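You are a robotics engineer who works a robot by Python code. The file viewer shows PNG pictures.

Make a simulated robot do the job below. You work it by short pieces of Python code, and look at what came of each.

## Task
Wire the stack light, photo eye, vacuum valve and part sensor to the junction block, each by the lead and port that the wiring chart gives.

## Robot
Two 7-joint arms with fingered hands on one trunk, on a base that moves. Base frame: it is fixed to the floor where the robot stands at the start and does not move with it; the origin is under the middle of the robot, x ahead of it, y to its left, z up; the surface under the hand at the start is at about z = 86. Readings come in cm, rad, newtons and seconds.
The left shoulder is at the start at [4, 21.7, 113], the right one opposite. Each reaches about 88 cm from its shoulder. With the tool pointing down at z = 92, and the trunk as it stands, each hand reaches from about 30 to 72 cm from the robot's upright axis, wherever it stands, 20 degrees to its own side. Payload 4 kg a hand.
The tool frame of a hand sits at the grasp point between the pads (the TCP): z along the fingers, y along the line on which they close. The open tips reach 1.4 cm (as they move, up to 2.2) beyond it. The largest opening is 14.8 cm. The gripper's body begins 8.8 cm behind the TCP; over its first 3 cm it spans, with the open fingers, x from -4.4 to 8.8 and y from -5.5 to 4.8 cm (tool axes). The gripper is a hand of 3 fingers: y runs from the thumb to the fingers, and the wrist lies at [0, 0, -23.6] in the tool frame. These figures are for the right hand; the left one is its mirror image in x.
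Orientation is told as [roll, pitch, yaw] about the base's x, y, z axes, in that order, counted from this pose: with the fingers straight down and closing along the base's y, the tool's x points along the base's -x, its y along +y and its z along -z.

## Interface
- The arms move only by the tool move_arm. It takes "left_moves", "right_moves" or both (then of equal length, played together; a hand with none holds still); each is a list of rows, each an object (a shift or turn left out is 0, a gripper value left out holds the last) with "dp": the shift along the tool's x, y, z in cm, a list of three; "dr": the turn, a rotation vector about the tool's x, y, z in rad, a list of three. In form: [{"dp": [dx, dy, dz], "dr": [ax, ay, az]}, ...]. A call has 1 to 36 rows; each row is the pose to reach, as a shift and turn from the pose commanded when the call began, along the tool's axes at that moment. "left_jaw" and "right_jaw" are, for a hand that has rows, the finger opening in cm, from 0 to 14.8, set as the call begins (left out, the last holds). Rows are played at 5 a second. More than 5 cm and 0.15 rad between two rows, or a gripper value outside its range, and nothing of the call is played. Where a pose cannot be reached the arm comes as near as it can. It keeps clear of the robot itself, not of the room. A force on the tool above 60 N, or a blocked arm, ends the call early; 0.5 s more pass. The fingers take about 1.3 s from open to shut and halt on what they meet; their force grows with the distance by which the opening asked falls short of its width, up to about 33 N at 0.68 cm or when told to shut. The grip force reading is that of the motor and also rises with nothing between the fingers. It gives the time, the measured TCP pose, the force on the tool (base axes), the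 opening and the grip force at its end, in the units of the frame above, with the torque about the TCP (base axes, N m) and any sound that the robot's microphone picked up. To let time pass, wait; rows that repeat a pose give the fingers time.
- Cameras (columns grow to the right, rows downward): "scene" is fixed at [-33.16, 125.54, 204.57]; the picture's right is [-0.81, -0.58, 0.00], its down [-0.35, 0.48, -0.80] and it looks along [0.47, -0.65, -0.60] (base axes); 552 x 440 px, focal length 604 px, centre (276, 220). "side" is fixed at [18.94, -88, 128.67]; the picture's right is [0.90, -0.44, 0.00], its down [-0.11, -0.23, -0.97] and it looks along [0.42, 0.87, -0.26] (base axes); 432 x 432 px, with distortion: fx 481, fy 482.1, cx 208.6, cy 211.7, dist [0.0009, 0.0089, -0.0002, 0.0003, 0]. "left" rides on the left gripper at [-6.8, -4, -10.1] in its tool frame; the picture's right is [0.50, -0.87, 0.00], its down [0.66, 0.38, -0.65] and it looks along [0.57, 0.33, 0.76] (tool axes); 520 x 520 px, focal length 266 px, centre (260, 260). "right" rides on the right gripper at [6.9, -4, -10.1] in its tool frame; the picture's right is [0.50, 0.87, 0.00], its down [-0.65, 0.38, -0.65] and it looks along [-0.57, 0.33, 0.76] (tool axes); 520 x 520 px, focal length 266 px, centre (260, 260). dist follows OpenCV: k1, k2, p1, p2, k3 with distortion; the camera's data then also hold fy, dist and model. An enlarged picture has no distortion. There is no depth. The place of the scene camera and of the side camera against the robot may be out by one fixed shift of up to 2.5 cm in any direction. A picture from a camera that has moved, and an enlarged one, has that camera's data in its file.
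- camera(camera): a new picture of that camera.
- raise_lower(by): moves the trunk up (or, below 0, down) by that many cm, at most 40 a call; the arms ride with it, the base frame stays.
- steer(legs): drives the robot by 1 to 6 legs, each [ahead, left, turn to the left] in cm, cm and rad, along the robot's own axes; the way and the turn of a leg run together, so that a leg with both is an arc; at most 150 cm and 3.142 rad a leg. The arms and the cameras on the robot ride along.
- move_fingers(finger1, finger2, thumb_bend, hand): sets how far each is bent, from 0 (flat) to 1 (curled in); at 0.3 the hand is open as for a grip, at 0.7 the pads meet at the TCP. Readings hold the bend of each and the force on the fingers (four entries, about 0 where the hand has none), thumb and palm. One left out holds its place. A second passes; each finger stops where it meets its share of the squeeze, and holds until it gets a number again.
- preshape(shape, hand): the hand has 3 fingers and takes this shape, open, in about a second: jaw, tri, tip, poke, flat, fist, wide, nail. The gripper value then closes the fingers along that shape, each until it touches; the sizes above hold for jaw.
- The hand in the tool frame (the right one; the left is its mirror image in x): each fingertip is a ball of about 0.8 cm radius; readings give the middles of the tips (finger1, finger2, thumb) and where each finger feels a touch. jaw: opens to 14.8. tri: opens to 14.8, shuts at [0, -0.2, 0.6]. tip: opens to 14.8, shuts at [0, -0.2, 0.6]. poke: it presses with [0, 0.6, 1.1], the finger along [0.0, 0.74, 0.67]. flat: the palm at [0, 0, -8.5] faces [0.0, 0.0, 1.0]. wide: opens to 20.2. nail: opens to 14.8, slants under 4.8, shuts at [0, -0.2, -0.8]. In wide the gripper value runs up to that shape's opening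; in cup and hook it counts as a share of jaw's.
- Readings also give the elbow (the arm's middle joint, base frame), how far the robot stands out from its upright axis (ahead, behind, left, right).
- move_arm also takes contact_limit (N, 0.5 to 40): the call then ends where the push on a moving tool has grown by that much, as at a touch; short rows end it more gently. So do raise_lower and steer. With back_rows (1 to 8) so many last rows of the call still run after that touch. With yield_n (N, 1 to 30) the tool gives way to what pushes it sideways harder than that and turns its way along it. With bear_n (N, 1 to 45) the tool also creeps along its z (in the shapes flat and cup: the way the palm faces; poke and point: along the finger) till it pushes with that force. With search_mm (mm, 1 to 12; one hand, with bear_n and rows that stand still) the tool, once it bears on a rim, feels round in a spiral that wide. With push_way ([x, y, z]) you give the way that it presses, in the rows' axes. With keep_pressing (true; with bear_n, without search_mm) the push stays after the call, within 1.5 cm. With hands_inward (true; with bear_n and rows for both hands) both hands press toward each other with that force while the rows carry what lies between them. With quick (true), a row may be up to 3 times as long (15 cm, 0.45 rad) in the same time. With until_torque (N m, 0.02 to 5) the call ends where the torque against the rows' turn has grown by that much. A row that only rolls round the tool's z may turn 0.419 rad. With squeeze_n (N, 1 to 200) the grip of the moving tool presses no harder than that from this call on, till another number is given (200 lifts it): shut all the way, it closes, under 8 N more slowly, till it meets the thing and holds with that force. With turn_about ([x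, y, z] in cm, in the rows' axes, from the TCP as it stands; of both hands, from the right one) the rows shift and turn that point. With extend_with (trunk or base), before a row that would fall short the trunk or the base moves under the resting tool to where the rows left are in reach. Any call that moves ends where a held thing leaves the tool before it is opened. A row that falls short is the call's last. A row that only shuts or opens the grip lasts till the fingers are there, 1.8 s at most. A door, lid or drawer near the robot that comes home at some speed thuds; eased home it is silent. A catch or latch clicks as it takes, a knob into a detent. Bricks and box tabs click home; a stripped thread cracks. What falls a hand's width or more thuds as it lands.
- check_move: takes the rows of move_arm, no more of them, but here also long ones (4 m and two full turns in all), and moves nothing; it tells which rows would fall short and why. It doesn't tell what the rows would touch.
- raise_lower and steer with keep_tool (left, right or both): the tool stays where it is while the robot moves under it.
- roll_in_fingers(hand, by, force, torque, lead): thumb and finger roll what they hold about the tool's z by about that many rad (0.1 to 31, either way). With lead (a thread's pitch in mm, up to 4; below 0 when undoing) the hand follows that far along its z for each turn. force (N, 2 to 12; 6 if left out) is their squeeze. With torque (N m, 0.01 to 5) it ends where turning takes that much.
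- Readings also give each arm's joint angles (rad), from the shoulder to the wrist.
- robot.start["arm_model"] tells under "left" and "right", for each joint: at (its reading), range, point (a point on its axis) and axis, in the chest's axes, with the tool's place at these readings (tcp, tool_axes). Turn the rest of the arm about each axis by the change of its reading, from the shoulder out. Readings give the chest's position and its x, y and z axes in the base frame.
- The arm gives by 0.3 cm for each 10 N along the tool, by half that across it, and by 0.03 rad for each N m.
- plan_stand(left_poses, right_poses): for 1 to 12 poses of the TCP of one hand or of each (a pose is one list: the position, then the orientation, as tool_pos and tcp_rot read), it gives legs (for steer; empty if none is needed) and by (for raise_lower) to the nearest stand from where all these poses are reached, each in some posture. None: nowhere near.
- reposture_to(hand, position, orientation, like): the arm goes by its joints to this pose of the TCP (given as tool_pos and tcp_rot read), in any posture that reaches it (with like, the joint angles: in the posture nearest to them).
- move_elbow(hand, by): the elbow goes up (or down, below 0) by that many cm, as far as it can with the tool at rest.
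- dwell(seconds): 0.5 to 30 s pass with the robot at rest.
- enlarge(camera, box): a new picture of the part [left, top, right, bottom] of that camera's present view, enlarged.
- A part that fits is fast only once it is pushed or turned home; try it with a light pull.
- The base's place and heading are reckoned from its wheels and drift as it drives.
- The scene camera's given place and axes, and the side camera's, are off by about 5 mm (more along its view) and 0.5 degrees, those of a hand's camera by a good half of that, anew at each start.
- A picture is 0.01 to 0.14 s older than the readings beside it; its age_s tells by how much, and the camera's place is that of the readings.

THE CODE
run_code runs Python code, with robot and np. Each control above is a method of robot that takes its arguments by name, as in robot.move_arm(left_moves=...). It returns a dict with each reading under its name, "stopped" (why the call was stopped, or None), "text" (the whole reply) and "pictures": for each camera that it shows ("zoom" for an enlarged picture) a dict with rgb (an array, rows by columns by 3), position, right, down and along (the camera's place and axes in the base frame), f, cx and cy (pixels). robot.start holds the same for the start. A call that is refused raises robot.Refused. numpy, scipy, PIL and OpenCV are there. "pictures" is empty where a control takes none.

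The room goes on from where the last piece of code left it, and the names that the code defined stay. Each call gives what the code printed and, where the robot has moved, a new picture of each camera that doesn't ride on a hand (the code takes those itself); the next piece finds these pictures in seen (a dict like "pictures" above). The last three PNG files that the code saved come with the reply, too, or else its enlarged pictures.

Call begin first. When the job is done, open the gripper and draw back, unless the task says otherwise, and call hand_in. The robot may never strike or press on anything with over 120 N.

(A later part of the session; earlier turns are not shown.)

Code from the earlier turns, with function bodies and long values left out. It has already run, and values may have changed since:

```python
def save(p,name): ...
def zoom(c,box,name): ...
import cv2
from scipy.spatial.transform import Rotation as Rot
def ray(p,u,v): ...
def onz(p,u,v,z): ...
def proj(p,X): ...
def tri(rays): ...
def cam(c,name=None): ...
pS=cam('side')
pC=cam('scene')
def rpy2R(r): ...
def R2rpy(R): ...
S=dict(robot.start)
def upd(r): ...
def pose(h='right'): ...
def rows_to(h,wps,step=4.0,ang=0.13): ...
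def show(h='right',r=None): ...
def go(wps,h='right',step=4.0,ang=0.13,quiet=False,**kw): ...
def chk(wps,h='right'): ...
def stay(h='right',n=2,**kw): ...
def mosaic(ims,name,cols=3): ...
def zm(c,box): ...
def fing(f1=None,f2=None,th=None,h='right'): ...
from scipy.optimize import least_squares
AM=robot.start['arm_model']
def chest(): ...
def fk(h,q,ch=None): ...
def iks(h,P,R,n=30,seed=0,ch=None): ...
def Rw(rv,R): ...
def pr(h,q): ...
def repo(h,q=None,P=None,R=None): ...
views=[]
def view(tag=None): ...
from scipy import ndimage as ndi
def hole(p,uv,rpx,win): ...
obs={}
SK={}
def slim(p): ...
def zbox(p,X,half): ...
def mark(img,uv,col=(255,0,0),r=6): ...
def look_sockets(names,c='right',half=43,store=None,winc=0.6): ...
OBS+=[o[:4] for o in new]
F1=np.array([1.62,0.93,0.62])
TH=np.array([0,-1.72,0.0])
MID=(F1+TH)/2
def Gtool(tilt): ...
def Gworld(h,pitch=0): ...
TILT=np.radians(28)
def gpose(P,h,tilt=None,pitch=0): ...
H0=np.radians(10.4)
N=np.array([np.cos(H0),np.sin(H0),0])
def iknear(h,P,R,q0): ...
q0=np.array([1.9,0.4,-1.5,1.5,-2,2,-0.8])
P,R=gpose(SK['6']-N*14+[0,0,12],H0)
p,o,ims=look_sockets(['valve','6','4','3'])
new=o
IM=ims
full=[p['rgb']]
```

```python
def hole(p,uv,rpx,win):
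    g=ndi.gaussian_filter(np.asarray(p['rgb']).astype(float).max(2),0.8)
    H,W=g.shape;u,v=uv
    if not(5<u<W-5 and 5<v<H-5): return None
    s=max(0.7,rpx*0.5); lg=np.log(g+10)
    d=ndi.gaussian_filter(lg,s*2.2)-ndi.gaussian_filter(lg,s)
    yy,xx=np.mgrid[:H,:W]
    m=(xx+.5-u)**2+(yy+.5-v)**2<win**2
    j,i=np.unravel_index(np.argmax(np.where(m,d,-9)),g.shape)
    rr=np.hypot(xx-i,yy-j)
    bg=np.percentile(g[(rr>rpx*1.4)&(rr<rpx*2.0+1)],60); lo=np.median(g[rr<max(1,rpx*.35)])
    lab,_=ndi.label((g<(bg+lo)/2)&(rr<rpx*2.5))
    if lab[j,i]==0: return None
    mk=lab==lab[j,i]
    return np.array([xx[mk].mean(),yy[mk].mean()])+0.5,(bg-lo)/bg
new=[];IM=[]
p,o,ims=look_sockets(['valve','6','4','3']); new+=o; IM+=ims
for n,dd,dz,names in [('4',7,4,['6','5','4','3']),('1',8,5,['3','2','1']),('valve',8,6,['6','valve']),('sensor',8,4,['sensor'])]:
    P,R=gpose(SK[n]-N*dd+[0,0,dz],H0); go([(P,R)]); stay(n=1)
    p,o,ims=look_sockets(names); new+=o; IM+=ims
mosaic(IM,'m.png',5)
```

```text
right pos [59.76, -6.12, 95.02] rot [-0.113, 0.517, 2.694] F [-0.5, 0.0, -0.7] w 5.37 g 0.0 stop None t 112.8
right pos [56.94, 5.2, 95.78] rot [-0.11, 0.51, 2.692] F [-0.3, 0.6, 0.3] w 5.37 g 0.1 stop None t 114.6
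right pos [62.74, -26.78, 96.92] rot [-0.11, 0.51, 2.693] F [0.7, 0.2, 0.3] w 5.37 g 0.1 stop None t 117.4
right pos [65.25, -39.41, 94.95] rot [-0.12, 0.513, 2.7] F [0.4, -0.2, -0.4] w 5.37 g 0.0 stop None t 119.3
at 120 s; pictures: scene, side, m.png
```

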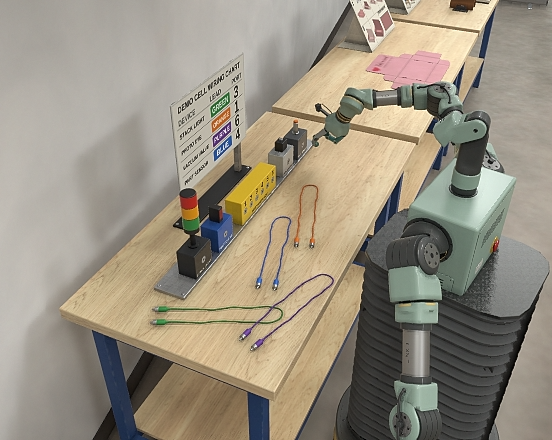

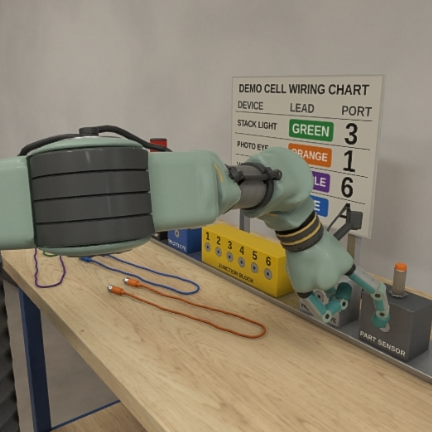

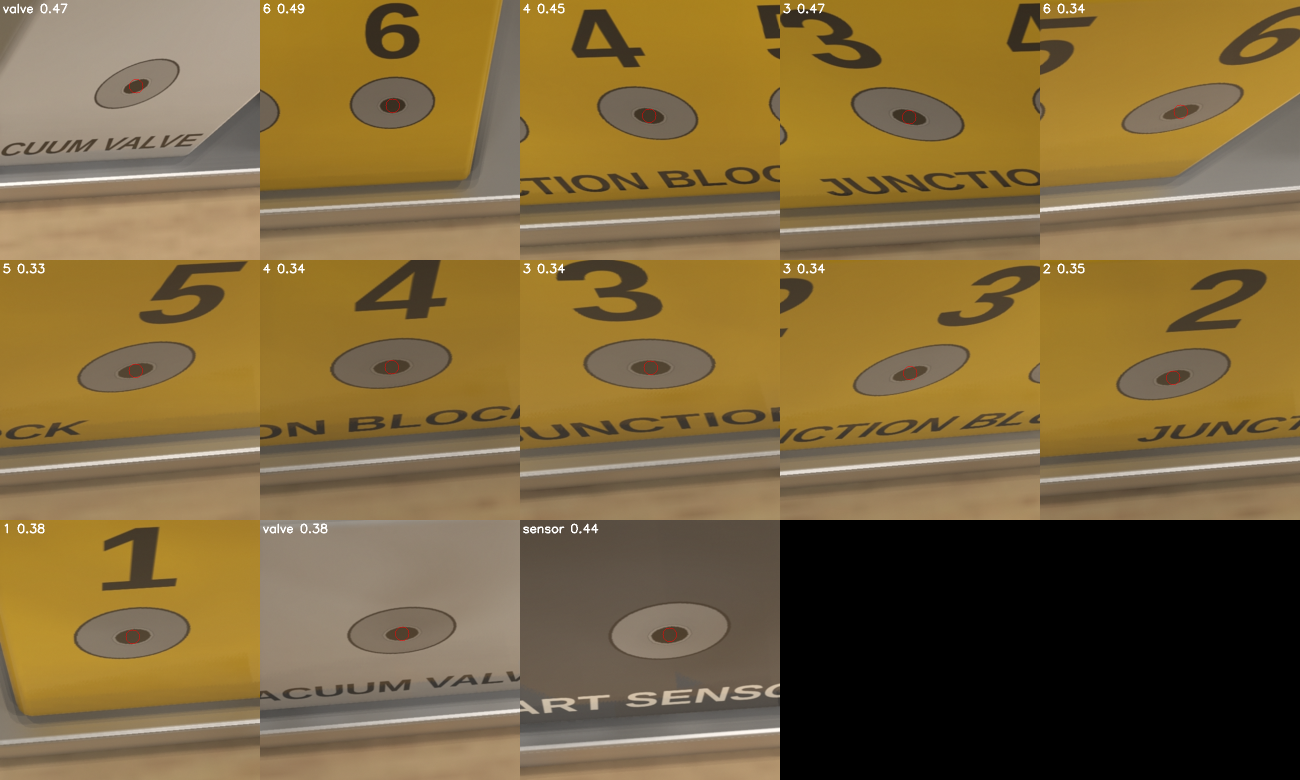

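```python
OBS+=[o[:4] for o in new]
def corr(p,x):
    C=np.column_stack([p['right'],p['down'],p['along']]); U,_,Vt=np.linalg.svd(C); C=U@Vt
    q=dict(p); q['position']=np.array(p['position'])+C@x[:3]
    C2=C@Rot.from_rotvec(x[3:6]).as_matrix(); q['right'],q['down'],q['along']=C2.T
    return q
names=list(SK)
keys=[]
for o in OBS:
    k=tuple(np.round(o[0]['position'],1))
    if k not in keys: keys.append(k)
def res(x,full=False):
    r=[];e=[]
    pv=x[6+3*len(names):].reshape(-1,6)
    for p,n,uv,sg in OBS:
        k=keys.index(tuple(np.round(p['position'],1)))
        q=corr(p,x[:6]+pv[k]); X=x[6+3*names.index(n):][:3]
        d=(X-q['position'])@q['along']
        er=(proj(q,X)-uv)*d/p['f']; e.append(er)
        r+=list(er/np.hypot(0.012,sg*d/p['f']))
    r+=list(x[:3]/0.3)+list(x[3:6]/0.006)+list((pv[:,:3]/0.03).ravel())+list((pv[:,3:]/0.0012).ravel())
    return np.array(e) if full else np.array(r)
x0=np.r_[np.zeros(6),np.concatenate([SK[n] for n in names]),np.zeros(6*len(keys))]
s=least_squares(res,x0)
CAL={'right':s.x[:6].copy()}
cov=np.linalg.inv(s.jac.T@s.jac)
print('cal',s.x[:3],np.degrees(s.x[3:6]),'sd',np.sqrt(np.diag(cov))[:3],np.degrees(np.sqrt(np.diag(cov))[3:6]),'cost',s.cost,len(OBS))
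print('rms',res(s.x,True).std())
print(np.round(s.x[6+3*len(names):].reshape(-1,6)*[1,1,1,57,57,57],2))
for i,n in enumerate(names): SK[n]=s.x[6+3*i:9+3*i].copy(); print(n,SK[n])
A=np.array([SK[n] for n in names]); c=A.mean(0); u=np.linalg.svd(A-c)[2][0]; u*=np.sign(u[1]); print('dir',u,np.degrees(np.arctan2(-u[0],u[1])))
for n in names: d=SK[n]-c; print(n,round(d@u,2),d-u*(d@u))
```

```text
cal [ 0.03  0.18 -0.32] [-0.17 -0.13  0.06] sd [0.05 0.07 0.12] [0.08 0.09 0.05] cost 19.791261025868312 50
rms 0.012274309737379694
[[-0.02 -0.01 -0.    0.03 -0.07  0.02]
 [ 0.    0.03  0.   -0.09  0.01  0.01]
 [ 0.05  0.   -0.01 -0.01  0.13 -0.05]
 [-0.    0.02 -0.   -0.08  0.   -0.01]
 [-0.01 -0.03 -0.01  0.09 -0.04  0.04]
 [-0.01 -0.01  0.    0.03 -0.02 -0.  ]
 [ 0.02 -0.01  0.01  0.04  0.05 -0.  ]
 [-0.02  0.   -0.01 -0.01 -0.07  0.  ]
 [ 0.03  0.01  0.   -0.02  0.02  0.06]
 [-0.01  0.01  0.04 -0.04  0.   -0.04]
 [ 0.01 -0.   -0.01  0.02  0.02 -0.01]
 [-0.02 -0.   -0.    0.01 -0.03 -0.02]
 [-0.02 -0.01 -0.01  0.02 -0.03 -0.02]]
valve [ 71.76 -25.42  91.45]
6 [ 69.33 -12.65  91.46]
5 [68.59 -8.72 91.46]
4 [67.86 -4.79 91.45]
3 [67.12 -0.84 91.44]
2 [66.37  3.06 91.46]
1 [65.62  6.97 91.5 ]
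eye [63.2  19.71 91.52]
stack [60.8  32.46 91.5 ]
sensor [ 74.29 -38.23  91.32]
dir [-0.19  0.98  0.  ] 10.779986418262405
valve -22.97 [-0.03 -0.01  0.04]
6 -9.98 [-0.03 -0.01  0.03]
5 -5.98 [-0.02 -0.    0.01]
4 -1.97 [-0. -0. -0.]
3 2.04 [ 0.01  0.   -0.02]
2 6.01 [ 0.  0. -0.]
1 9.99 [-0.01 -0.    0.03]
eye 22.96 [-0.   -0.    0.01]
stack 35.94 [ 0.03  0.01 -0.04]
sensor -36.03 [ 0.06  0.01 -0.06]
at 120 s; pictures: none, as the robot has not moved
```

```python
H0=np.radians(10.78); N=np.array([np.cos(H0),np.sin(H0),0]); U=np.array([-np.sin(H0),np.cos(H0),0]); C0=c-U*0; 
SOFF={'stack':36,'eye':23,'1':10,'2':6,'3':2,'4':-2,'5':-6,'6':-10,'valve':-23,'sensor':-36}
C0=np.mean([SK[n]-U*SOFF[n] for n in '123456'],0)
def setSK():
    for n,s_ in SOFF.items(): SK[n]=C0+U*s_
setSK(); print(C0)
def camc(c='right'):
    p=cam(c); return corr(p,CAL[c]) if c in CAL else p
def zmc(c,box):
    p=zm(c,box); return corr(p,CAL[c]) if c in CAL else p
v=corr(views[3],CAL['right'])
b1=onz(v,322,182,86.75); b1t=onz(v,342,183,86.75); print(b1,b1t,np.degrees(np.arctan2(*(b1t-b1)[1::-1])))
hb=np.arctan2(*(b1t-b1)[1::-1])
go([gpose(SK['valve']-N*14+[0,0,12],H0),gpose((50,-2,103),1.1)])
go([gpose(b1+[0,0,9],hb)]); stay(n=1); print(S['right_joint angles'])
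p=camc(); save(p,'r.png')
z=zmc('right',zbox(p,b1+[-0.3,0.6,0],50)); save(z,'z1.png')
```

```text
[67.48 -2.83 91.46]
[45.29 26.98 86.75] [44.22 29.1  86.75] 116.68070438945117
right pos [49.56, -2.49, 102.89] rot [-0.111, 0.51, -2.667] F [0.8, 0.2, 0.8] w 5.37 g 0.1 stop None t 122.8
right pos [45.68, 25.92, 95.31] rot [-0.117, 0.508, -1.737] F [-0.3, -0.2, 0.4] w 5.37 g 0.0 stop None t 125.1
[1.698, -0.148, -1.655, 1.293, -1.627, 1.166, -1.93]
at 126 s; pictures: scene, side, r.png, z1.png
```

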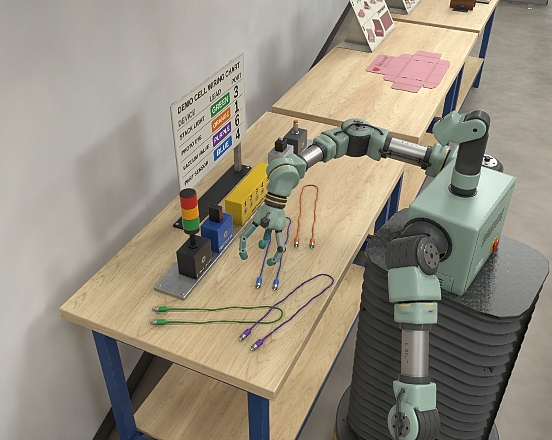

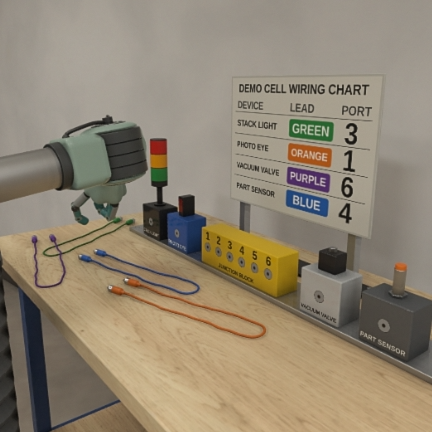

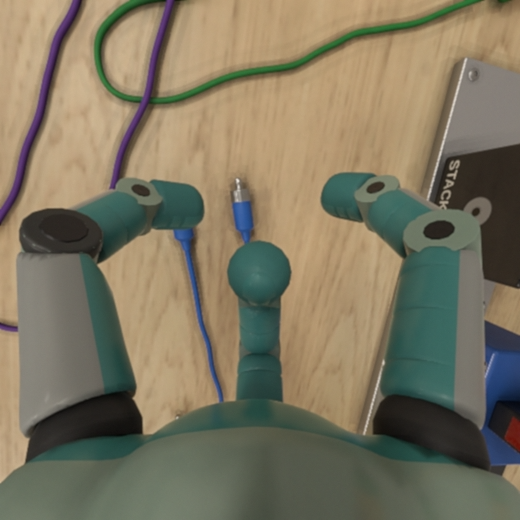

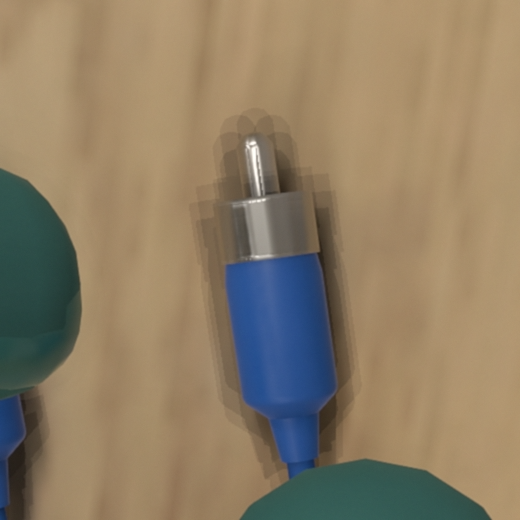

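```python
zs=[z]
for d in [(-5,-3,7),(2.0,-3.5,6)]:
    go([gpose(b1+d,hb)]); stay(n=1)
    p=camc(); zs.append(zmc('right',zbox(p,b1+[-0.3,0.6,0],50)))
mosaic([i['rgb'] for i in zs],'m.png',3)
for uv in [(253,135),(266,197),(272,256),(290,400),(296,415),(302,461),(227,290),(326,280)]:
    print(uv,onz(z,*uv,86.75))
```

```text
right pos [40.68, 23.25, 93.6] rot [-0.108, 0.51, -1.729] F [0.6, -0.6, 0.1] w 5.37 g 0.0 stop None t 127.1
right pos [47.66, 22.68, 92.52] rot [-0.112, 0.513, -1.733] F [0.3, -0.2, -0.7] w 5.37 g 0.1 stop None t 128.5
(253, 135) [44.23 29.25 86.75]
(266, 197) [44.7  28.47 86.75]
(272, 256) [45.06 27.69 86.75]
(290, 400) [46.03 25.72 86.75]
(296, 415) [46.2  25.53 86.75]
(302, 461) [46.52 24.88 86.75]
(227, 290) [44.59 26.98 86.75]
(326, 280) [45.96 27.63 86.75]
at 129 s; pictures: scene, side, m.png
```

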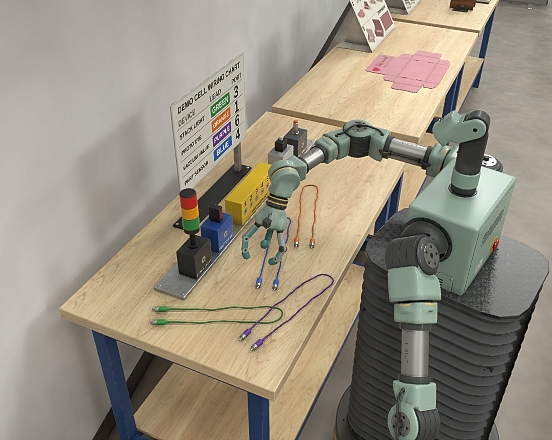

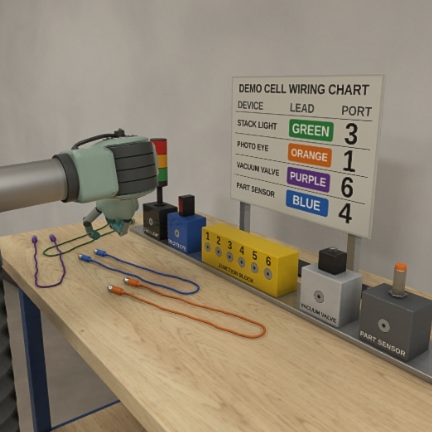

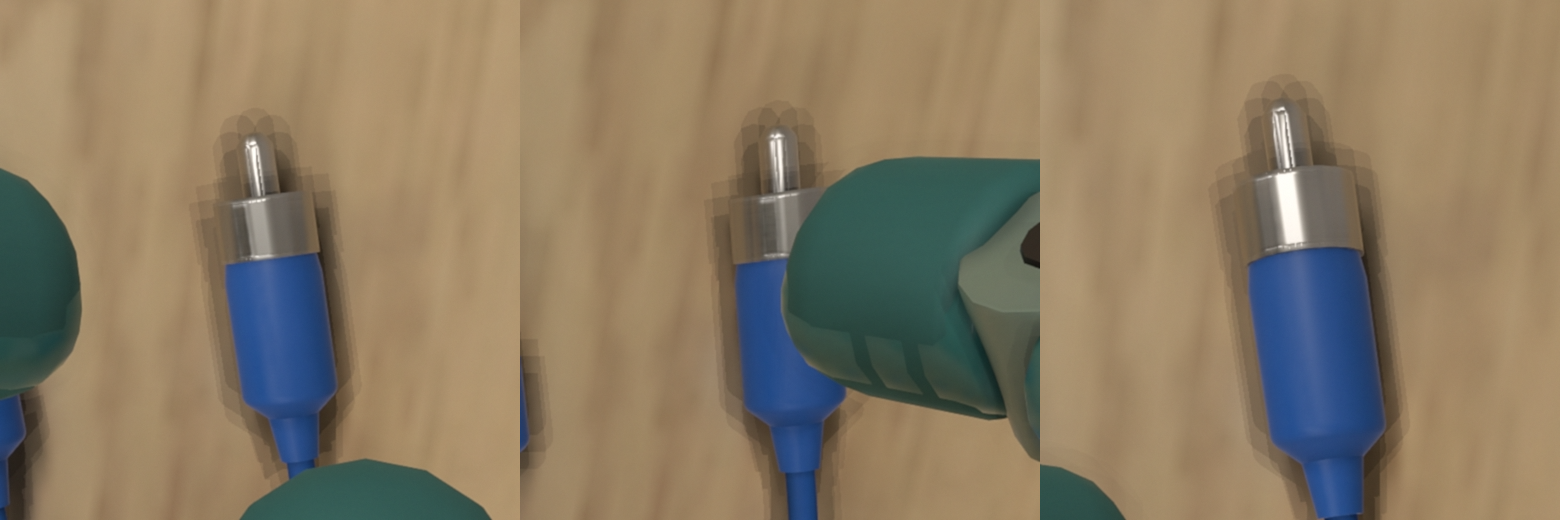

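```python
tip,e=tri([ray(zs[0],253,133),ray(zs[1],258,125),ray(zs[2],243,98)]);print(tip,e)
bt,e=tri([ray(zs[0],302,461),ray(zs[1],280,471),ray(zs[2],299,516)]);print(bt,e)
ax=(tip-bt);print(np.linalg.norm(ax));ax/=np.linalg.norm(ax);print(ax,np.degrees(np.arctan2(ax[1],ax[0])))
def tr(p,u,v,tip,ax):
    o,d=ray(p,u,v); n=np.cross(d,ax); n/=np.linalg.norm(n); r=(o-tip)@n
    A=np.column_stack([d,ax,n]); s=np.linalg.solve(A,tip-o)
    return round(s[1],2),round(abs(r),2)
for uv in [(228,122),(266,120),(228,171),(270,167),(202,178),(311,168),(208,262),(323,250),(210,290),(327,280),(229,436),(345,425),(262,461),(323,455),(275,517),(322,512)]:
    print(uv,tr(zs[2],*uv,tip,ax))
```

```text
[44.18 29.29 86.7 ] [np.float64(0.04159533752520693), np.float64(0.026562744412204974), np.float64(0.03395912707058951)]
[46.45 24.88 86.69] [np.float64(0.0786790408237156), np.float64(0.021203022849442386), np.float64(0.068267587808918)]
4.961305563337841
[-0.46  0.89  0.  ] 117.25329221734468
(228, 122) (np.float64(0.24), np.float64(0.25))
(266, 120) (np.float64(0.27), np.float64(0.21))
(228, 171) (np.float64(0.79), np.float64(0.34))
(270, 167) (np.float64(0.8), np.float64(0.18))
(202, 178) (np.float64(0.83), np.float64(0.67))
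(311, 168) (np.float64(0.87), np.float64(0.67))
(208, 262) (np.float64(1.79), np.float64(0.75))
(323, 250) (np.float64(1.82), np.float64(0.69))
(210, 290) (np.float64(2.11), np.float64(0.77))
(327, 280) (np.float64(2.17), np.float64(0.69))
(229, 436) (np.float64(3.86), np.float64(0.81))
(345, 425) (np.float64(3.91), np.float64(0.68))
(262, 461) (np.float64(4.21), np.float64(0.44))
(323, 455) (np.float64(4.24), np.float64(0.35))
(275, 517) (np.float64(4.92), np.float64(0.38))
(322, 512) (np.float64(4.94), np.float64(0.23))
at 129 s; pictures: none, as the robot has not moved
```

```python
HUE={'blue':(205,240,0.45),'orange':(8,28,0.66),'purple':(255,300,0.35),'green':(95,150,0.42)}
def hsv(p):
    a=cv2.GaussianBlur(np.asarray(p['rgb']).astype(np.float32)/255,(0,0),0.8)
    return cv2.cvtColor(a,cv2.COLOR_RGB2HSV)
def cmask(p,col):
    h=hsv(p);lo,hi,sm=HUE[col]
    m=(h[...,0]>lo)&(h[...,0]<hi)&(h[...,1]>sm)&(h[...,2]>0.08)
    m=ndi.binary_fill_holes(ndi.binary_opening(m,iterations=1))
    f=(h[...,0]>152)&(h[...,0]<195)&(h[...,1]>0.2)
    f=ndi.binary_dilation(ndi.binary_opening(f,iterations=3),iterations=5)
    return m,f
def projN(p,X):
    q=X-np.array(p['position']); zz=q@np.array(p['along'])
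    return np.stack([p['cx']+p['f']*(q@np.array(p['right']))/zz,p['cy']+p['f']*(q@np.array(p['down']))/zz],-1)
PT=np.r_[np.linspace(2.05,3.7,12),3.98,4.06,4.14,np.linspace(4.35,4.85,5)]
def prof(t): return np.interp(t,[1.8,3.88,4.22,4.95],[0.745,0.745,0.39,0.30])
def axis(h,pt): return np.array([np.cos(h)*np.cos(pt),np.sin(h)*np.cos(pt),np.sin(pt)])
def contour(p,tip,a):
    c=tip-a*3; d=c-p['position']; d/=np.linalg.norm(d); n=np.cross(d,a); n/=np.linalg.norm(n); up=np.cross(a,n); up*=-np.sign(up@d)
    ca=d@a; T=PT
    if abs(ca)>0.35: T=np.r_[PT[:12],PT[-3:]] if ca<0 else np.r_[PT[:12],PT[-5:]]
    pts=[tip-a*T[:,None]+sg*n*prof(T)[:,None] for sg in(1,-1)]
    ph=np.linspace(-1.0,1.0,9)[:,None]
    front=(p['position']-(tip-a*1.8))@a
    pts.append(tip-a*1.8+0.70*(np.sin(ph)*n+np.cos(ph)*up))
    return np.vstack(pts)
def fitplug(ps,col,tip0,h0,pt0=0,fix_z=None,prior=None,draw=None,shifts=None):
    data=[]
    for p in ps:
        m,f=cmask(p,col)
        sd=ndi.distance_transform_edt(~m)-ndi.distance_transform_edt(m); sd=ndi.gaussian_filter(sd-0.5*np.sign(sd),0.8)
        data.append((p,sd,f))
    def unpack(x):
        t=x[:3].copy(); pt=x[4]
        if fix_z is not None: t[2]=fix_z; pt=0
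        return t,axis(x[3],pt)
    x=np.r_[tip0,h0,pt0].astype(float); x00=x.copy()
    for fs in [0.3,0.08,0.025]:
        t,a=unpack(x); keep=[]
        cs=[contour(p,t,a) for p,_,_ in data]
        for (p,sd,f),c_ in zip(data,cs):
            uv=projN(p,c_); H,W=sd.shape
            ok=(uv[:,0]>1)&(uv[:,0]<W-1)&(uv[:,1]>1)&(uv[:,1]<H-1)
            ok[ok]=~f[uv[ok,1].astype(int),uv[ok,0].astype(int)]; keep.append(ok)
        B0=np.column_stack([a,np.cross([0,0,1],a)/np.linalg.norm(np.cross([0,0,1],a))]);B0=np.column_stack([B0,np.cross(B0[:,0],B0[:,1])])
        loc=[(c_-t)@B0 for c_ in cs]
        def rs(x):
            t,a=unpack(x); r=[]
            b=np.cross([0,0,1],a);b/=np.linalg.norm(b);B=np.column_stack([a,b,np.cross(a,b)])
            for (p,sd,f),ok,l in zip(data,keep,loc):
                uv=projN(p,t+l[ok]@B.T); sc=((t-a*3-p['position'])@p['along'])/p['f']
                r.append(ndi.map_coordinates(sd,[uv[:,1]-.5,uv[:,0]-.5],order=1,mode='nearest')*sc)
            r.append((x-x00)*1e-3)
            if prior: r.append(prior(t,a))
            return np.concatenate(r)
        s=least_squares(rs,x,loss='cauchy',f_scale=fs,diff_step=None,x_scale=[1,1,1,.3,.3]); x=s.x
    t,a=unpack(x); n=sum(k.sum() for k in keep)
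    print('fit tip',t,'head %.1f pitch %.1f'%(np.degrees(x[3]),np.degrees(np.arcsin(a[2]))),'med res %.3f'%np.median(abs(s.fun[:n])),'n',[int(k.sum()) for k in keep])
    if draw:
        ims=[]
        for (p,sd,f),ok in zip(data,keep):
            im=np.array(p['rgb']).astype(np.uint8).copy()
            for uv in projN(p,contour(p,t,a)): cv2.circle(im,(int(uv[0]),int(uv[1])),1,(255,255,0),-1)
            mark(im,proj(p,t),(255,0,0),3); ims.append(im)
        mosaic(ims,draw,len(ims))
    return t,a
t,a=fitplug(zs,'blue',tip+[0.2,0.1,0.1],np.radians(115),draw='m.png')
for z_ in zs: fitplug([z_],'blue',tip+[0.2,0.1,0.1],np.radians(115),fix_z=86.7)
```

```text
fit tip [44.14 29.23 87.02] head 118.2 pitch 5.4 med res 0.024 n [49, 36, 49]
fit tip [44.18 29.22 86.7 ] head 117.9 pitch 0.0 med res 0.020 n [49]
fit tip [44.23 29.3  86.7 ] head 116.7 pitch 0.0 med res 0.015 n [36]
fit tip [44.08 29.17 86.7 ] head 118.3 pitch 0.0 med res 0.025 n [49]
at 129 s; pictures: m.png
```

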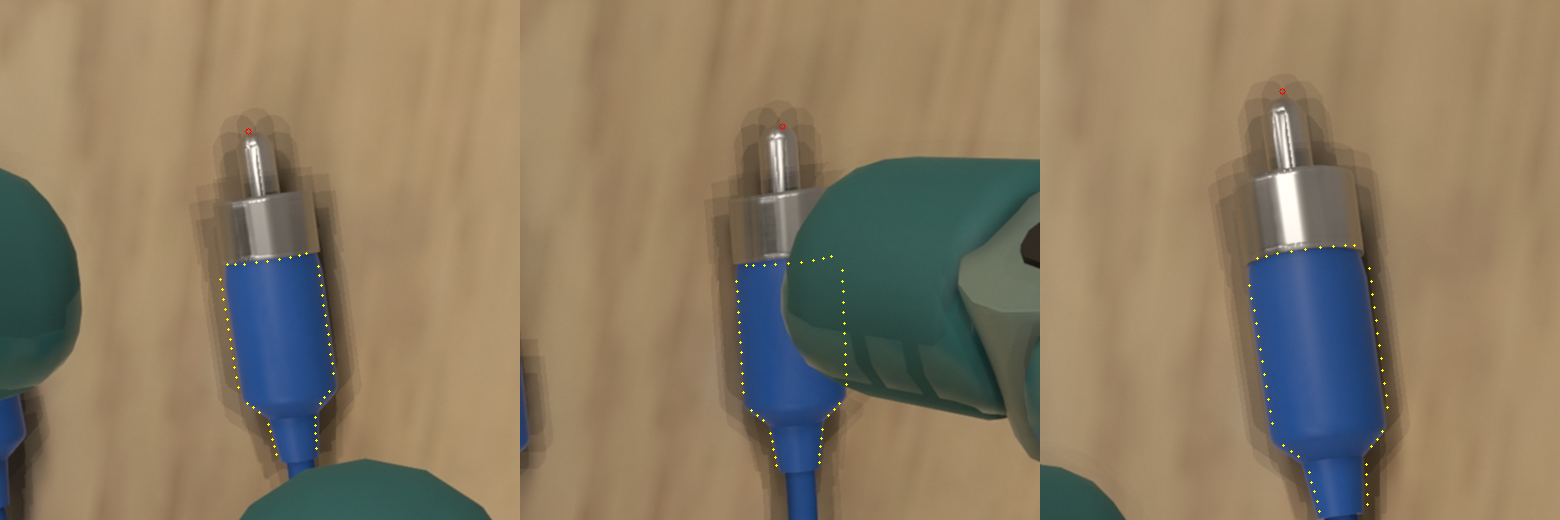

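```python
def tips(h='right'):
    P,R=pose(h); return np.array([P+R@np.array(x) for x in S[h+'_fingertips']])
def settle(P,R,n=2,tol=0.05):
    for i in range(n):
        p0,Ra=pose()
        if np.linalg.norm(P-p0)<tol and Rot.from_matrix(Ra.T@R).magnitude()<0.006: break
        go([(P,R)],quiet=True)
    show()
tip=np.array([44.17,29.24,86.7]); hb=np.radians(117.5); TP=3.1
G=tip-axis(hb,0)*TP
fing(0.615,None,0.59)
go([gpose(G+[0,0,3],hb)]); go([gpose(G+[0,0,1.2],hb)])
print(tips())
p=camc(); z=zmc('right',zbox(p,G,60)); 
t,a=fitplug([z],'blue',tip,hb,fix_z=86.7,draw='m.png')
```

```text
(0.615, None, 0.59) [0.61, 1.0, 0.6] [[2.23, 1.13, 0.6], [1.77, -1.0, -4.57], [0.04, -2.02, -0.17]] [0.0, 0.0, 0.1, 0.0, 0.0, 0.0] 2.44 0.1
right pos [45.91, 25.73, 89.66] rot [-0.113, 0.51, -1.718] F [0.1, 0.8, 0.5] w 2.53 g 0.0 stop None t 130.7
right pos [45.93, 25.53, 87.6] rot [-0.114, 0.512, -1.715] F [-0.7, -0.2, 0.3] w 2.53 g 0.2 stop None t 131.4
[[47.3  27.65 88.06]
 [45.36 24.87 92.52]
 [43.83 25.63 87.89]]
fit tip [44.11 29.17 86.7 ] head 117.3 pitch 0.0 med res 0.014 n [38]
at 131 s; pictures: scene, side, m.png
```

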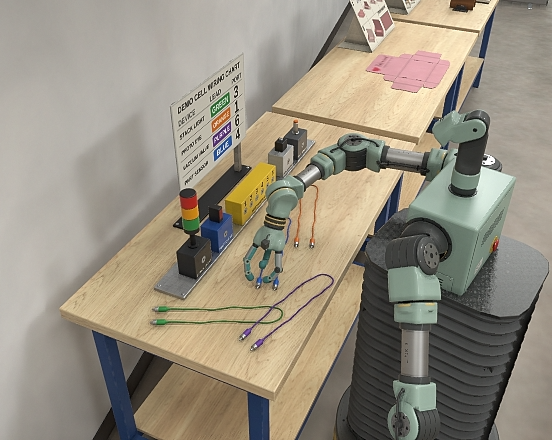

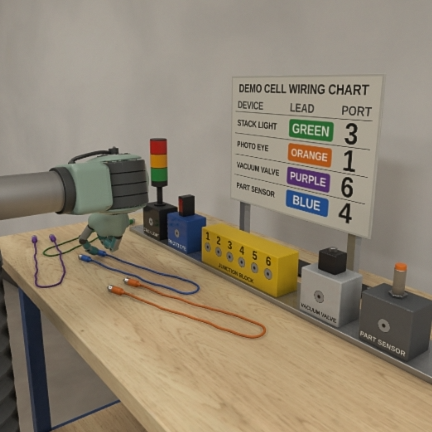

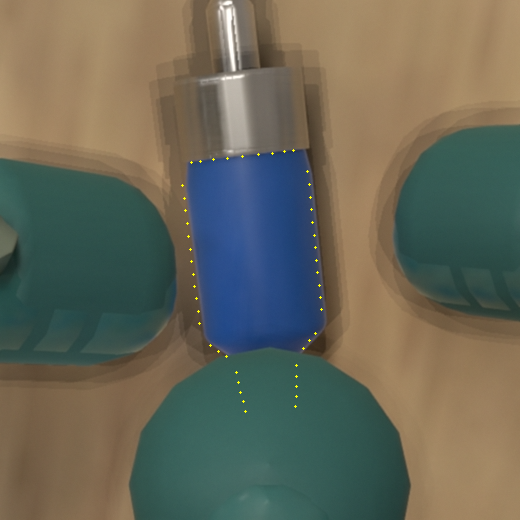

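```python
tip=t.copy(); hb=np.arctan2(a[1],a[0]); G=tip-a*TP
r=go([gpose(G+[0,0,0.5],hb)])
r=go([gpose(G+[0,0,-0.3],hb)],step=0.08,contact_limit=2.0)
print(r['text'][r['text'].find('right_tool_pos'):])
print(tips())
p=camc(); z=zmc('right',zbox(p,G,60)); save(z,'z1.png')
```

```text
right pos [45.84, 25.51, 87.09] rot [-0.115, 0.509, -1.724] F [-1.3, -0.2, 0.1] w 2.53 g 0.0 stop None t 132.2
right pos [45.85, 25.55, 86.56] rot [-0.108, 0.517, -1.72] F [-0.3, -0.1, 2.1] w 2.34 g 0.7 stop stopped in row 10 (right hand): the force on the tool changed by as much as was asked; the commanded pose now lies on the row's line, as far along as the tool got t 134.8
right_tool_pos: [45.85, 25.55, 86.56]
right_tcp_rot: [-0.108, 0.517, -1.72]
right_force: [-0.3, -0.1, 2.1]
right_ft_torque: [0.05, -0.04, -0.01]
right_grip_width: 2.34
right_grasp_force: 0.7
right_shape: fingers
right_bend: [0.61, 1.0, 0.59]
right_finger forces: [1.9, 0.0, 0.0, 0.1, 0.1, 0.0]
right_fingertips: [[2.16, 1.2, 0.67], [1.77, -1.0, -4.57], [0.02, -1.73, -0.62]]
right_touch: [[1.81, 1.44, 1.53], -, -]
right_joint angles: [1.55, -0.15, -1.744, 1.283, -1.689, 1.037, -1.922]
right_elbow: [39.64, -13.34, 111.71]
right joints allow a turn about the tool's z of: [5.411, -1.047]
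trunk travel left (down, up): [-30.0, 20.5]
robot x, y, heading: [0.33, 0.08, -0.002]
stands out: [52.5, 27.6, 68.2, 27.7]
chest position: [0.2, 0.07, 112.96]
chest axes: [[1.0, 0.0, -0.0021], [0.0, 1.0, -0.0024], [0.0021, 0.0024, 1.0]]
stopped in row 10 (right hand): the force on the tool changed by as much as was asked; the commanded pose now lies on the row's line, as far along as the tool got
[[47.3  27.63 86.94]
 [45.24 24.87 91.48]
 [44.16 25.42 87.27]]
at 135 s; pictures: scene, side, z1.png
```

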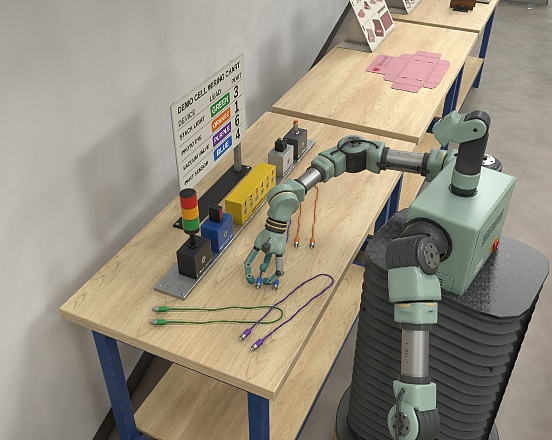

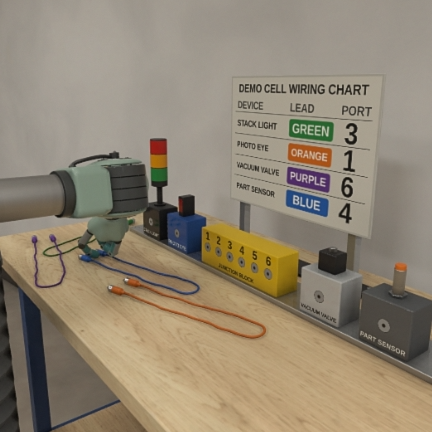

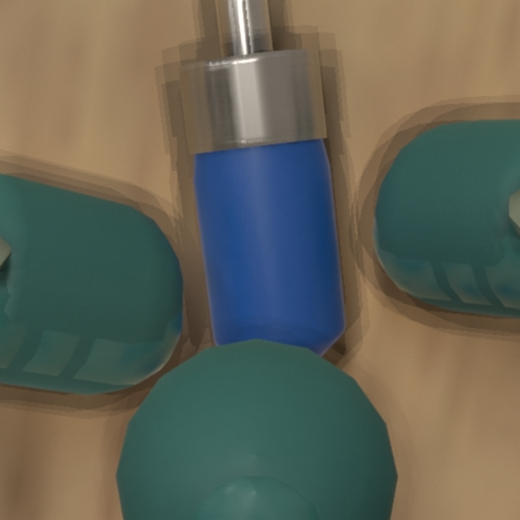

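```python
def hs():
    print(S['right_bend'],S['right_fingertips'],S['right_finger forces'],S.get('right_touch'),'g',S['right_grasp_force'],'F',S.get('right_mean force'),'tips z',tips()[[0,2],2])
_upd0=upd
def upd(r):
    S.pop('right_touch',None); S.pop('right_mean force',None)
    return _upd0(r)
upd(robot.dwell(seconds=1)); hs()
P,R=pose(); go([(P+[0,0,0.2],R)]); hs()
upd(robot.dwell(seconds=1)); hs()
fing(0.615,None,0.59); hs()
```

```text
[0.61, 1.0, 0.59] [[2.1, 1.12, 0.53], [1.77, -1.0, -4.57], [0.05, -1.89, -0.4]] [0.6, 0.1, 0.0, 0.1, 0.1, 0.0] [[1.78, 1.52, 1.48], None, None] g 0.4 F [0.3, -0.38, 2.09] tips z [86.99 87.07]
right pos [45.85, 25.69, 86.77] rot [-0.11, 0.514, -1.722] F [0.7, 0.3, 0.3] w 2.39 g 0.1 stop None t 136.6
[0.61, 1.0, 0.6] [[2.22, 1.2, 0.68], [1.77, -1.0, -4.57], [-0.07, -1.91, -0.3]] [0.0, 0.1, 0.0, 0.0, 0.0, 0.1] None g 0.1 F None tips z [87.16 87.18]
[0.61, 1.0, 0.6] [[2.22, 1.2, 0.68], [1.77, -1.0, -4.57], [0.02, -1.92, -0.22]] [0.1, 0.1, 0.1, 0.1, 0.0, 0.0] None g 0.0 F [0.08, 0.07, 0.04] tips z [87.17 87.16]
(0.615, None, 0.59) [0.61, 1.0, 0.6] [[2.22, 1.2, 0.68], [1.77, -1.0, -4.57], [0.0, -2.02, -0.11]] [0.0, 0.0, 0.0, 0.0, 0.0, 0.0] 2.43 0.1
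[0.61, 1.0, 0.6] [[2.22, 1.2, 0.68], [1.77, -1.0, -4.57], [0.0, -2.02, -0.11]] [0.0, 0.0, 0.0, 0.0, 0.0, 0.0] None g 0.1 F [0.05, -0.32, 0.06] tips z [87.17 87.06]
at 139 s; pictures: scene, side
```

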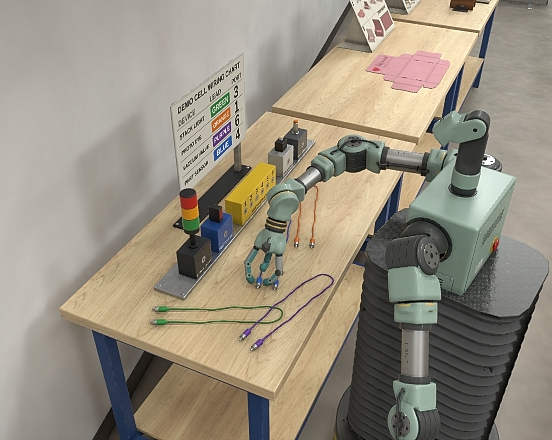

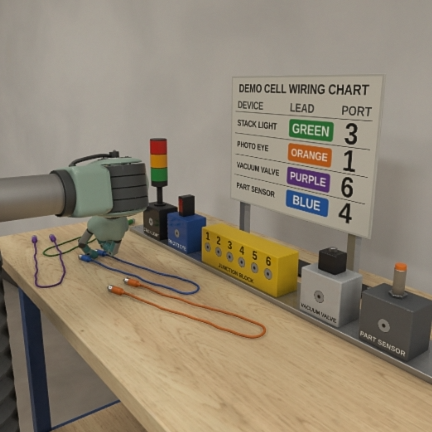

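```python
fing(0.70,None,0.68); hs()
upd(robot.dwell(seconds=1)); hs(); show()
p=camc(); z=zmc('right',zbox(p,G+a*0.7,60)); save(z,'z1.png')
```

```text
(0.7, None, 0.68) [0.62, 1.0, 0.69] [[1.59, 1.09, 1.12], [1.77, -1.0, -4.57], [-0.04, -0.93, 0.24]] [12.8, 0.0, 0.0, 0.0, 9.6, 0.1] 1.14 11.0
[0.62, 1.0, 0.69] [[1.59, 1.09, 1.12], [1.77, -1.0, -4.57], [-0.04, -0.93, 0.24]] [12.8, 0.0, 0.0, 0.0, 9.6, 0.1] [[1.3, 0.83, 1.34], None, [0.34, -0.68, 1.04]] g 11.0 F [-0.59, -0.75, 4.37] tips z [86.93 87.07]
[0.62, 1.0, 0.69] [[1.59, 1.09, 1.12], [1.77, -1.0, -4.57], [-0.04, -0.93, 0.24]] [13.1, 0.0, 0.0, 0.1, 9.9, 0.0] [[1.35, 0.91, 1.4], None, [0.39, -0.61, 1.06]] g 11.3 F [-1.31, -2.24, 7.96] tips z [86.93 87.07]
right pos [45.84, 25.5, 87.21] rot [-0.107, 0.521, -1.721] F [-1.0, -2.1, 7.5] w 1.14 g 11.3 stop None t 140.8
at 141 s; pictures: scene, side, z1.png
```

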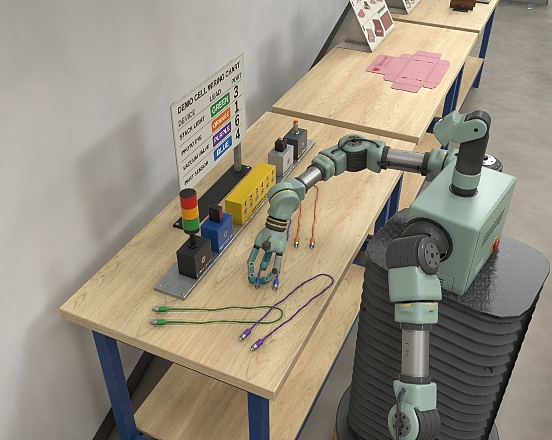

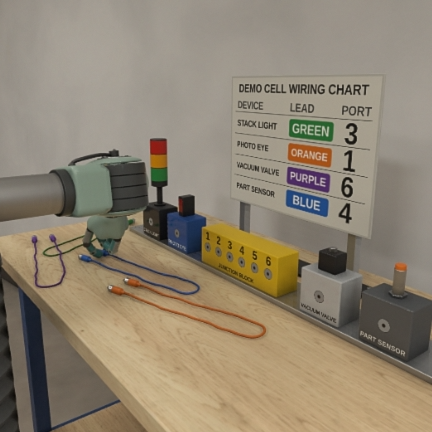

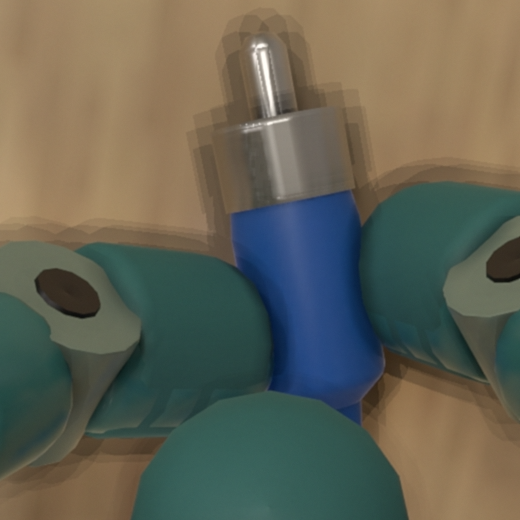

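```python
P,R=pose(); go([(P+[0,0,2.5],R)],step=0.5); upd(robot.dwell(seconds=0.5)); hs()
p=camc(); P,R=pose(); z=zmc('right',zbox(p,P+R@MID+a*0.7,60)); save(z,'z1.png')
pc=cam('scene'); save(zm('scene',zbox(pc,P+R@MID,30)),'z2.png')
ps=cam('side'); save(zm('side',zbox(ps,P+R@MID,30)),'z3.png')
```

```text
right pos [45.9, 25.65, 89.14] rot [-0.108, 0.516, -1.72] F [-0.2, -0.1, -0.7] w 1.14 g 7.7 stop None t 142.2
[0.62, 1.0, 0.69] [[1.3, 1.24, 1.17], [1.77, -1.0, -4.57], [-0.04, -0.93, 0.24]] [7.5, 0.1, 0.1, 0.1, 7.5, 0.1] [[1.18, 0.7, 1.06], None, [0.36, -0.49, 0.83]] g 7.4 F [-0.05, 0.07, -0.2] tips z [88.67 89.02]
at 143 s; pictures: scene, side, z1.png, z2.png, z3.png
```

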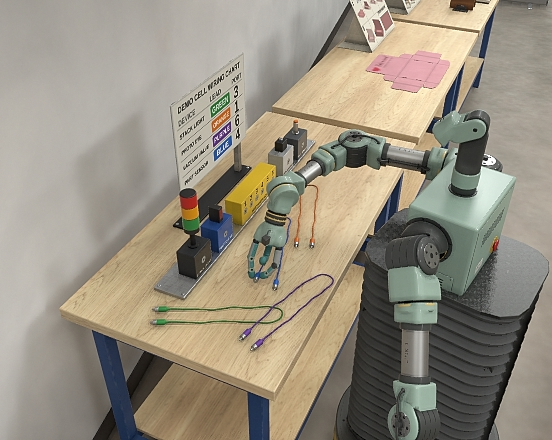

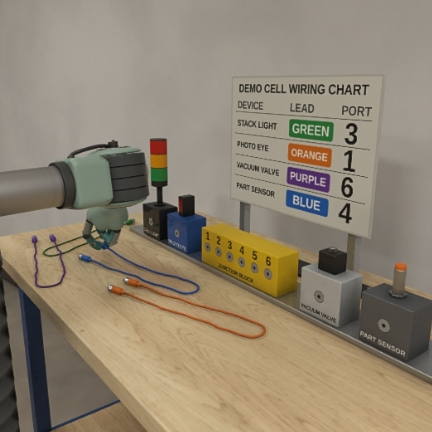

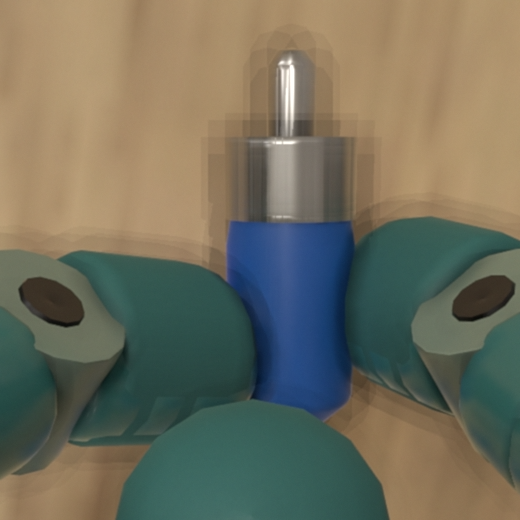

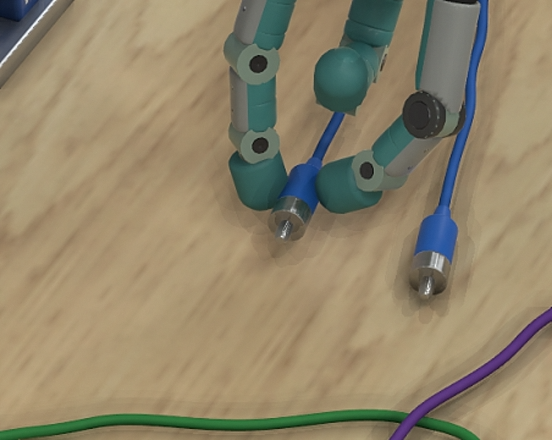

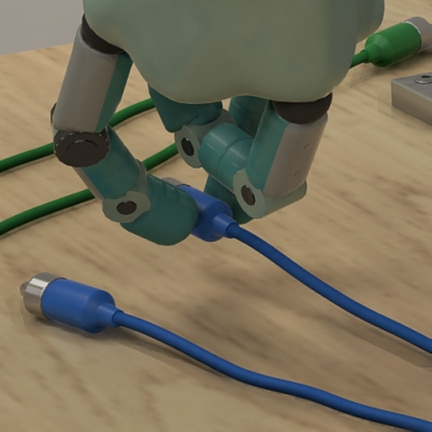

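```python
def look_ext(c,names,x,half,winc):
    p=corr(cam(c),x); out=[];ims=[]
    for n in names:
        z0=zm(c,zbox(p,SK[n],half)); z=corr(z0,x); dist=(SK[n]-z['position'])@z['along']
        h=hole(z,proj(z,SK[n]),0.25*z['f']/dist,winc*z['f']/dist)
        im=np.array(z['rgb']).astype(np.uint8).copy()
        if h is not None: mark(im,h[0],r=14); out.append((slim(z0),n,h[0]))
        mark(im,proj(z,SK[n]),(0,255,0),3)
        cv2.putText(im,n,(5,25),0,0.8,(255,255,255),2); ims.append(cv2.resize(im,(276,220) if c=='scene' else (260,260)))
    return out,ims
def fitext(ob,x0=np.zeros(6)):
    def f(x):
        r=[]
        for p,X,uv,sg in ob:
            q=corr(p,x); d=(X-q['position'])@q['along']; r+=list((proj(q,X)-uv)*d/p['f']/sg)
        return np.r_[r,x[:3]/1.5,x[3:]/0.009]
    s=least_squares(f,x0); print('ext',s.x[:3],np.degrees(s.x[3:]),'res',s.fun[:-6]); return s.x
CAL['side']=fitext([(slim(pS),SK[n],np.array(uv),0.2) for n,uv in [('1',(207.7,246)),('6',(268,273)),('valve',(319,296)),('sensor',(384,325.5)),('stack',(151,222))]])
CAL['scene']=fitext([(slim(pC),SK[n],np.array(uv),0.3) for n,uv in [('eye',(229,223.5)),('stack',(210,244.5)),('1',(245.5,203.5))]])
oS,i1=look_ext('side',['stack','eye','1','4','6','valve','sensor'],CAL['side'],22,0.7)
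oC,i2=look_ext('scene',['stack','eye','1','4','6','valve','sensor'],CAL['scene'],20,0.8)
mosaic(i1+i2,'m.png',7)
```

```text
ext [0.54 0.57 1.09] [-0.13  0.05 -0.04] res [ 0.24  0.89  0.17  0.47  0.07  0.03 -0.29 -0.68 -0.15 -0.66]
ext [-1.8   3.4  -2.96] [-0.48 -0.01 -0.01] res [-0.32 -0.22 -2.73  3.37  2.8  -2.7 ]
at 143 s; pictures: m.png
```

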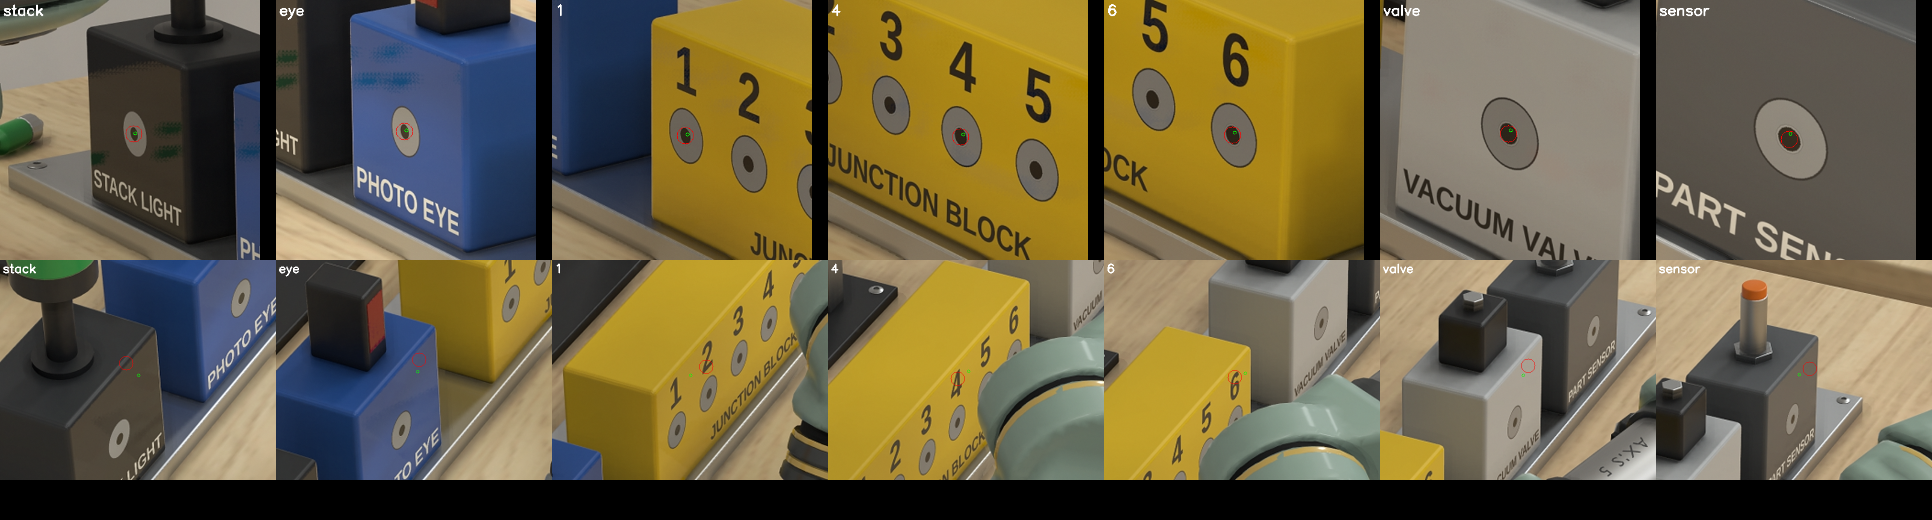

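```python
CAL['side']=fitext([(p,SK[n],uv,0.05) for p,n,uv in oS])
gs={'stack':(119,178),'eye':(125,170),'1':(125,170),'4':(129,162),'valve':(134,162),'sensor':(136,159)}
CAL['scene']=fitext([(p,SK[n],np.array(gs[n])*2.,0.1) for p,n,uv in oC if n in gs])
oC,i2=look_ext('scene',['stack','eye','1','4','valve','sensor'],CAL['scene'],20,0.3)
CAL['scene']=fitext([(p,SK[n],uv,0.06) for p,n,uv in oC])
def plugviews(c_,cams=('right','side','scene')):
    out=[]
    for c in cams:
        p=camc(c); d=(c_-p['position'])@p['along']; half=int(np.clip(3.6*p['f']/d,14,85))
        out.append(zmc(c,zbox(p,c_,half)))
    return out
P,R=pose(); pv=plugviews(P+R@MID+a*0.7)
t,a2=fitplug([pv[0],pv[2]],'blue',P+R@MID+a*3.0,hb,draw='m.png')
mosaic(i2,'m2.png',6)
```

```text
ext [0.8  0.54 1.32] [-0.12 -0.05 -0.09] res [-0.14 -0.07 -0.05 -0.1   0.15  0.2   0.13  0.05  0.08  0.09  0.02 -0.05 -0.17 -0.11]
ext [-0.67  0.96 -0.31] [-0.26 -0.15 -0.  ] res [ 0.07  0.13  0.07 -0.09 -0.19 -0.16 -0.21  0.25  0.15  0.02  0.08 -0.1 ]
ext [-0.72  0.97 -0.21] [-0.24 -0.15 -0.  ] res [ 0.06 -0.09 -0.06  0.06 -0.02  0.01 -0.09  0.16 -0.01  0.01  0.09 -0.12]
fit tip [44.95 29.45 88.82] head 110.5 pitch 5.0 med res 0.010 n [18, 14]
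at 143 s; pictures: m.png, m2.png
```

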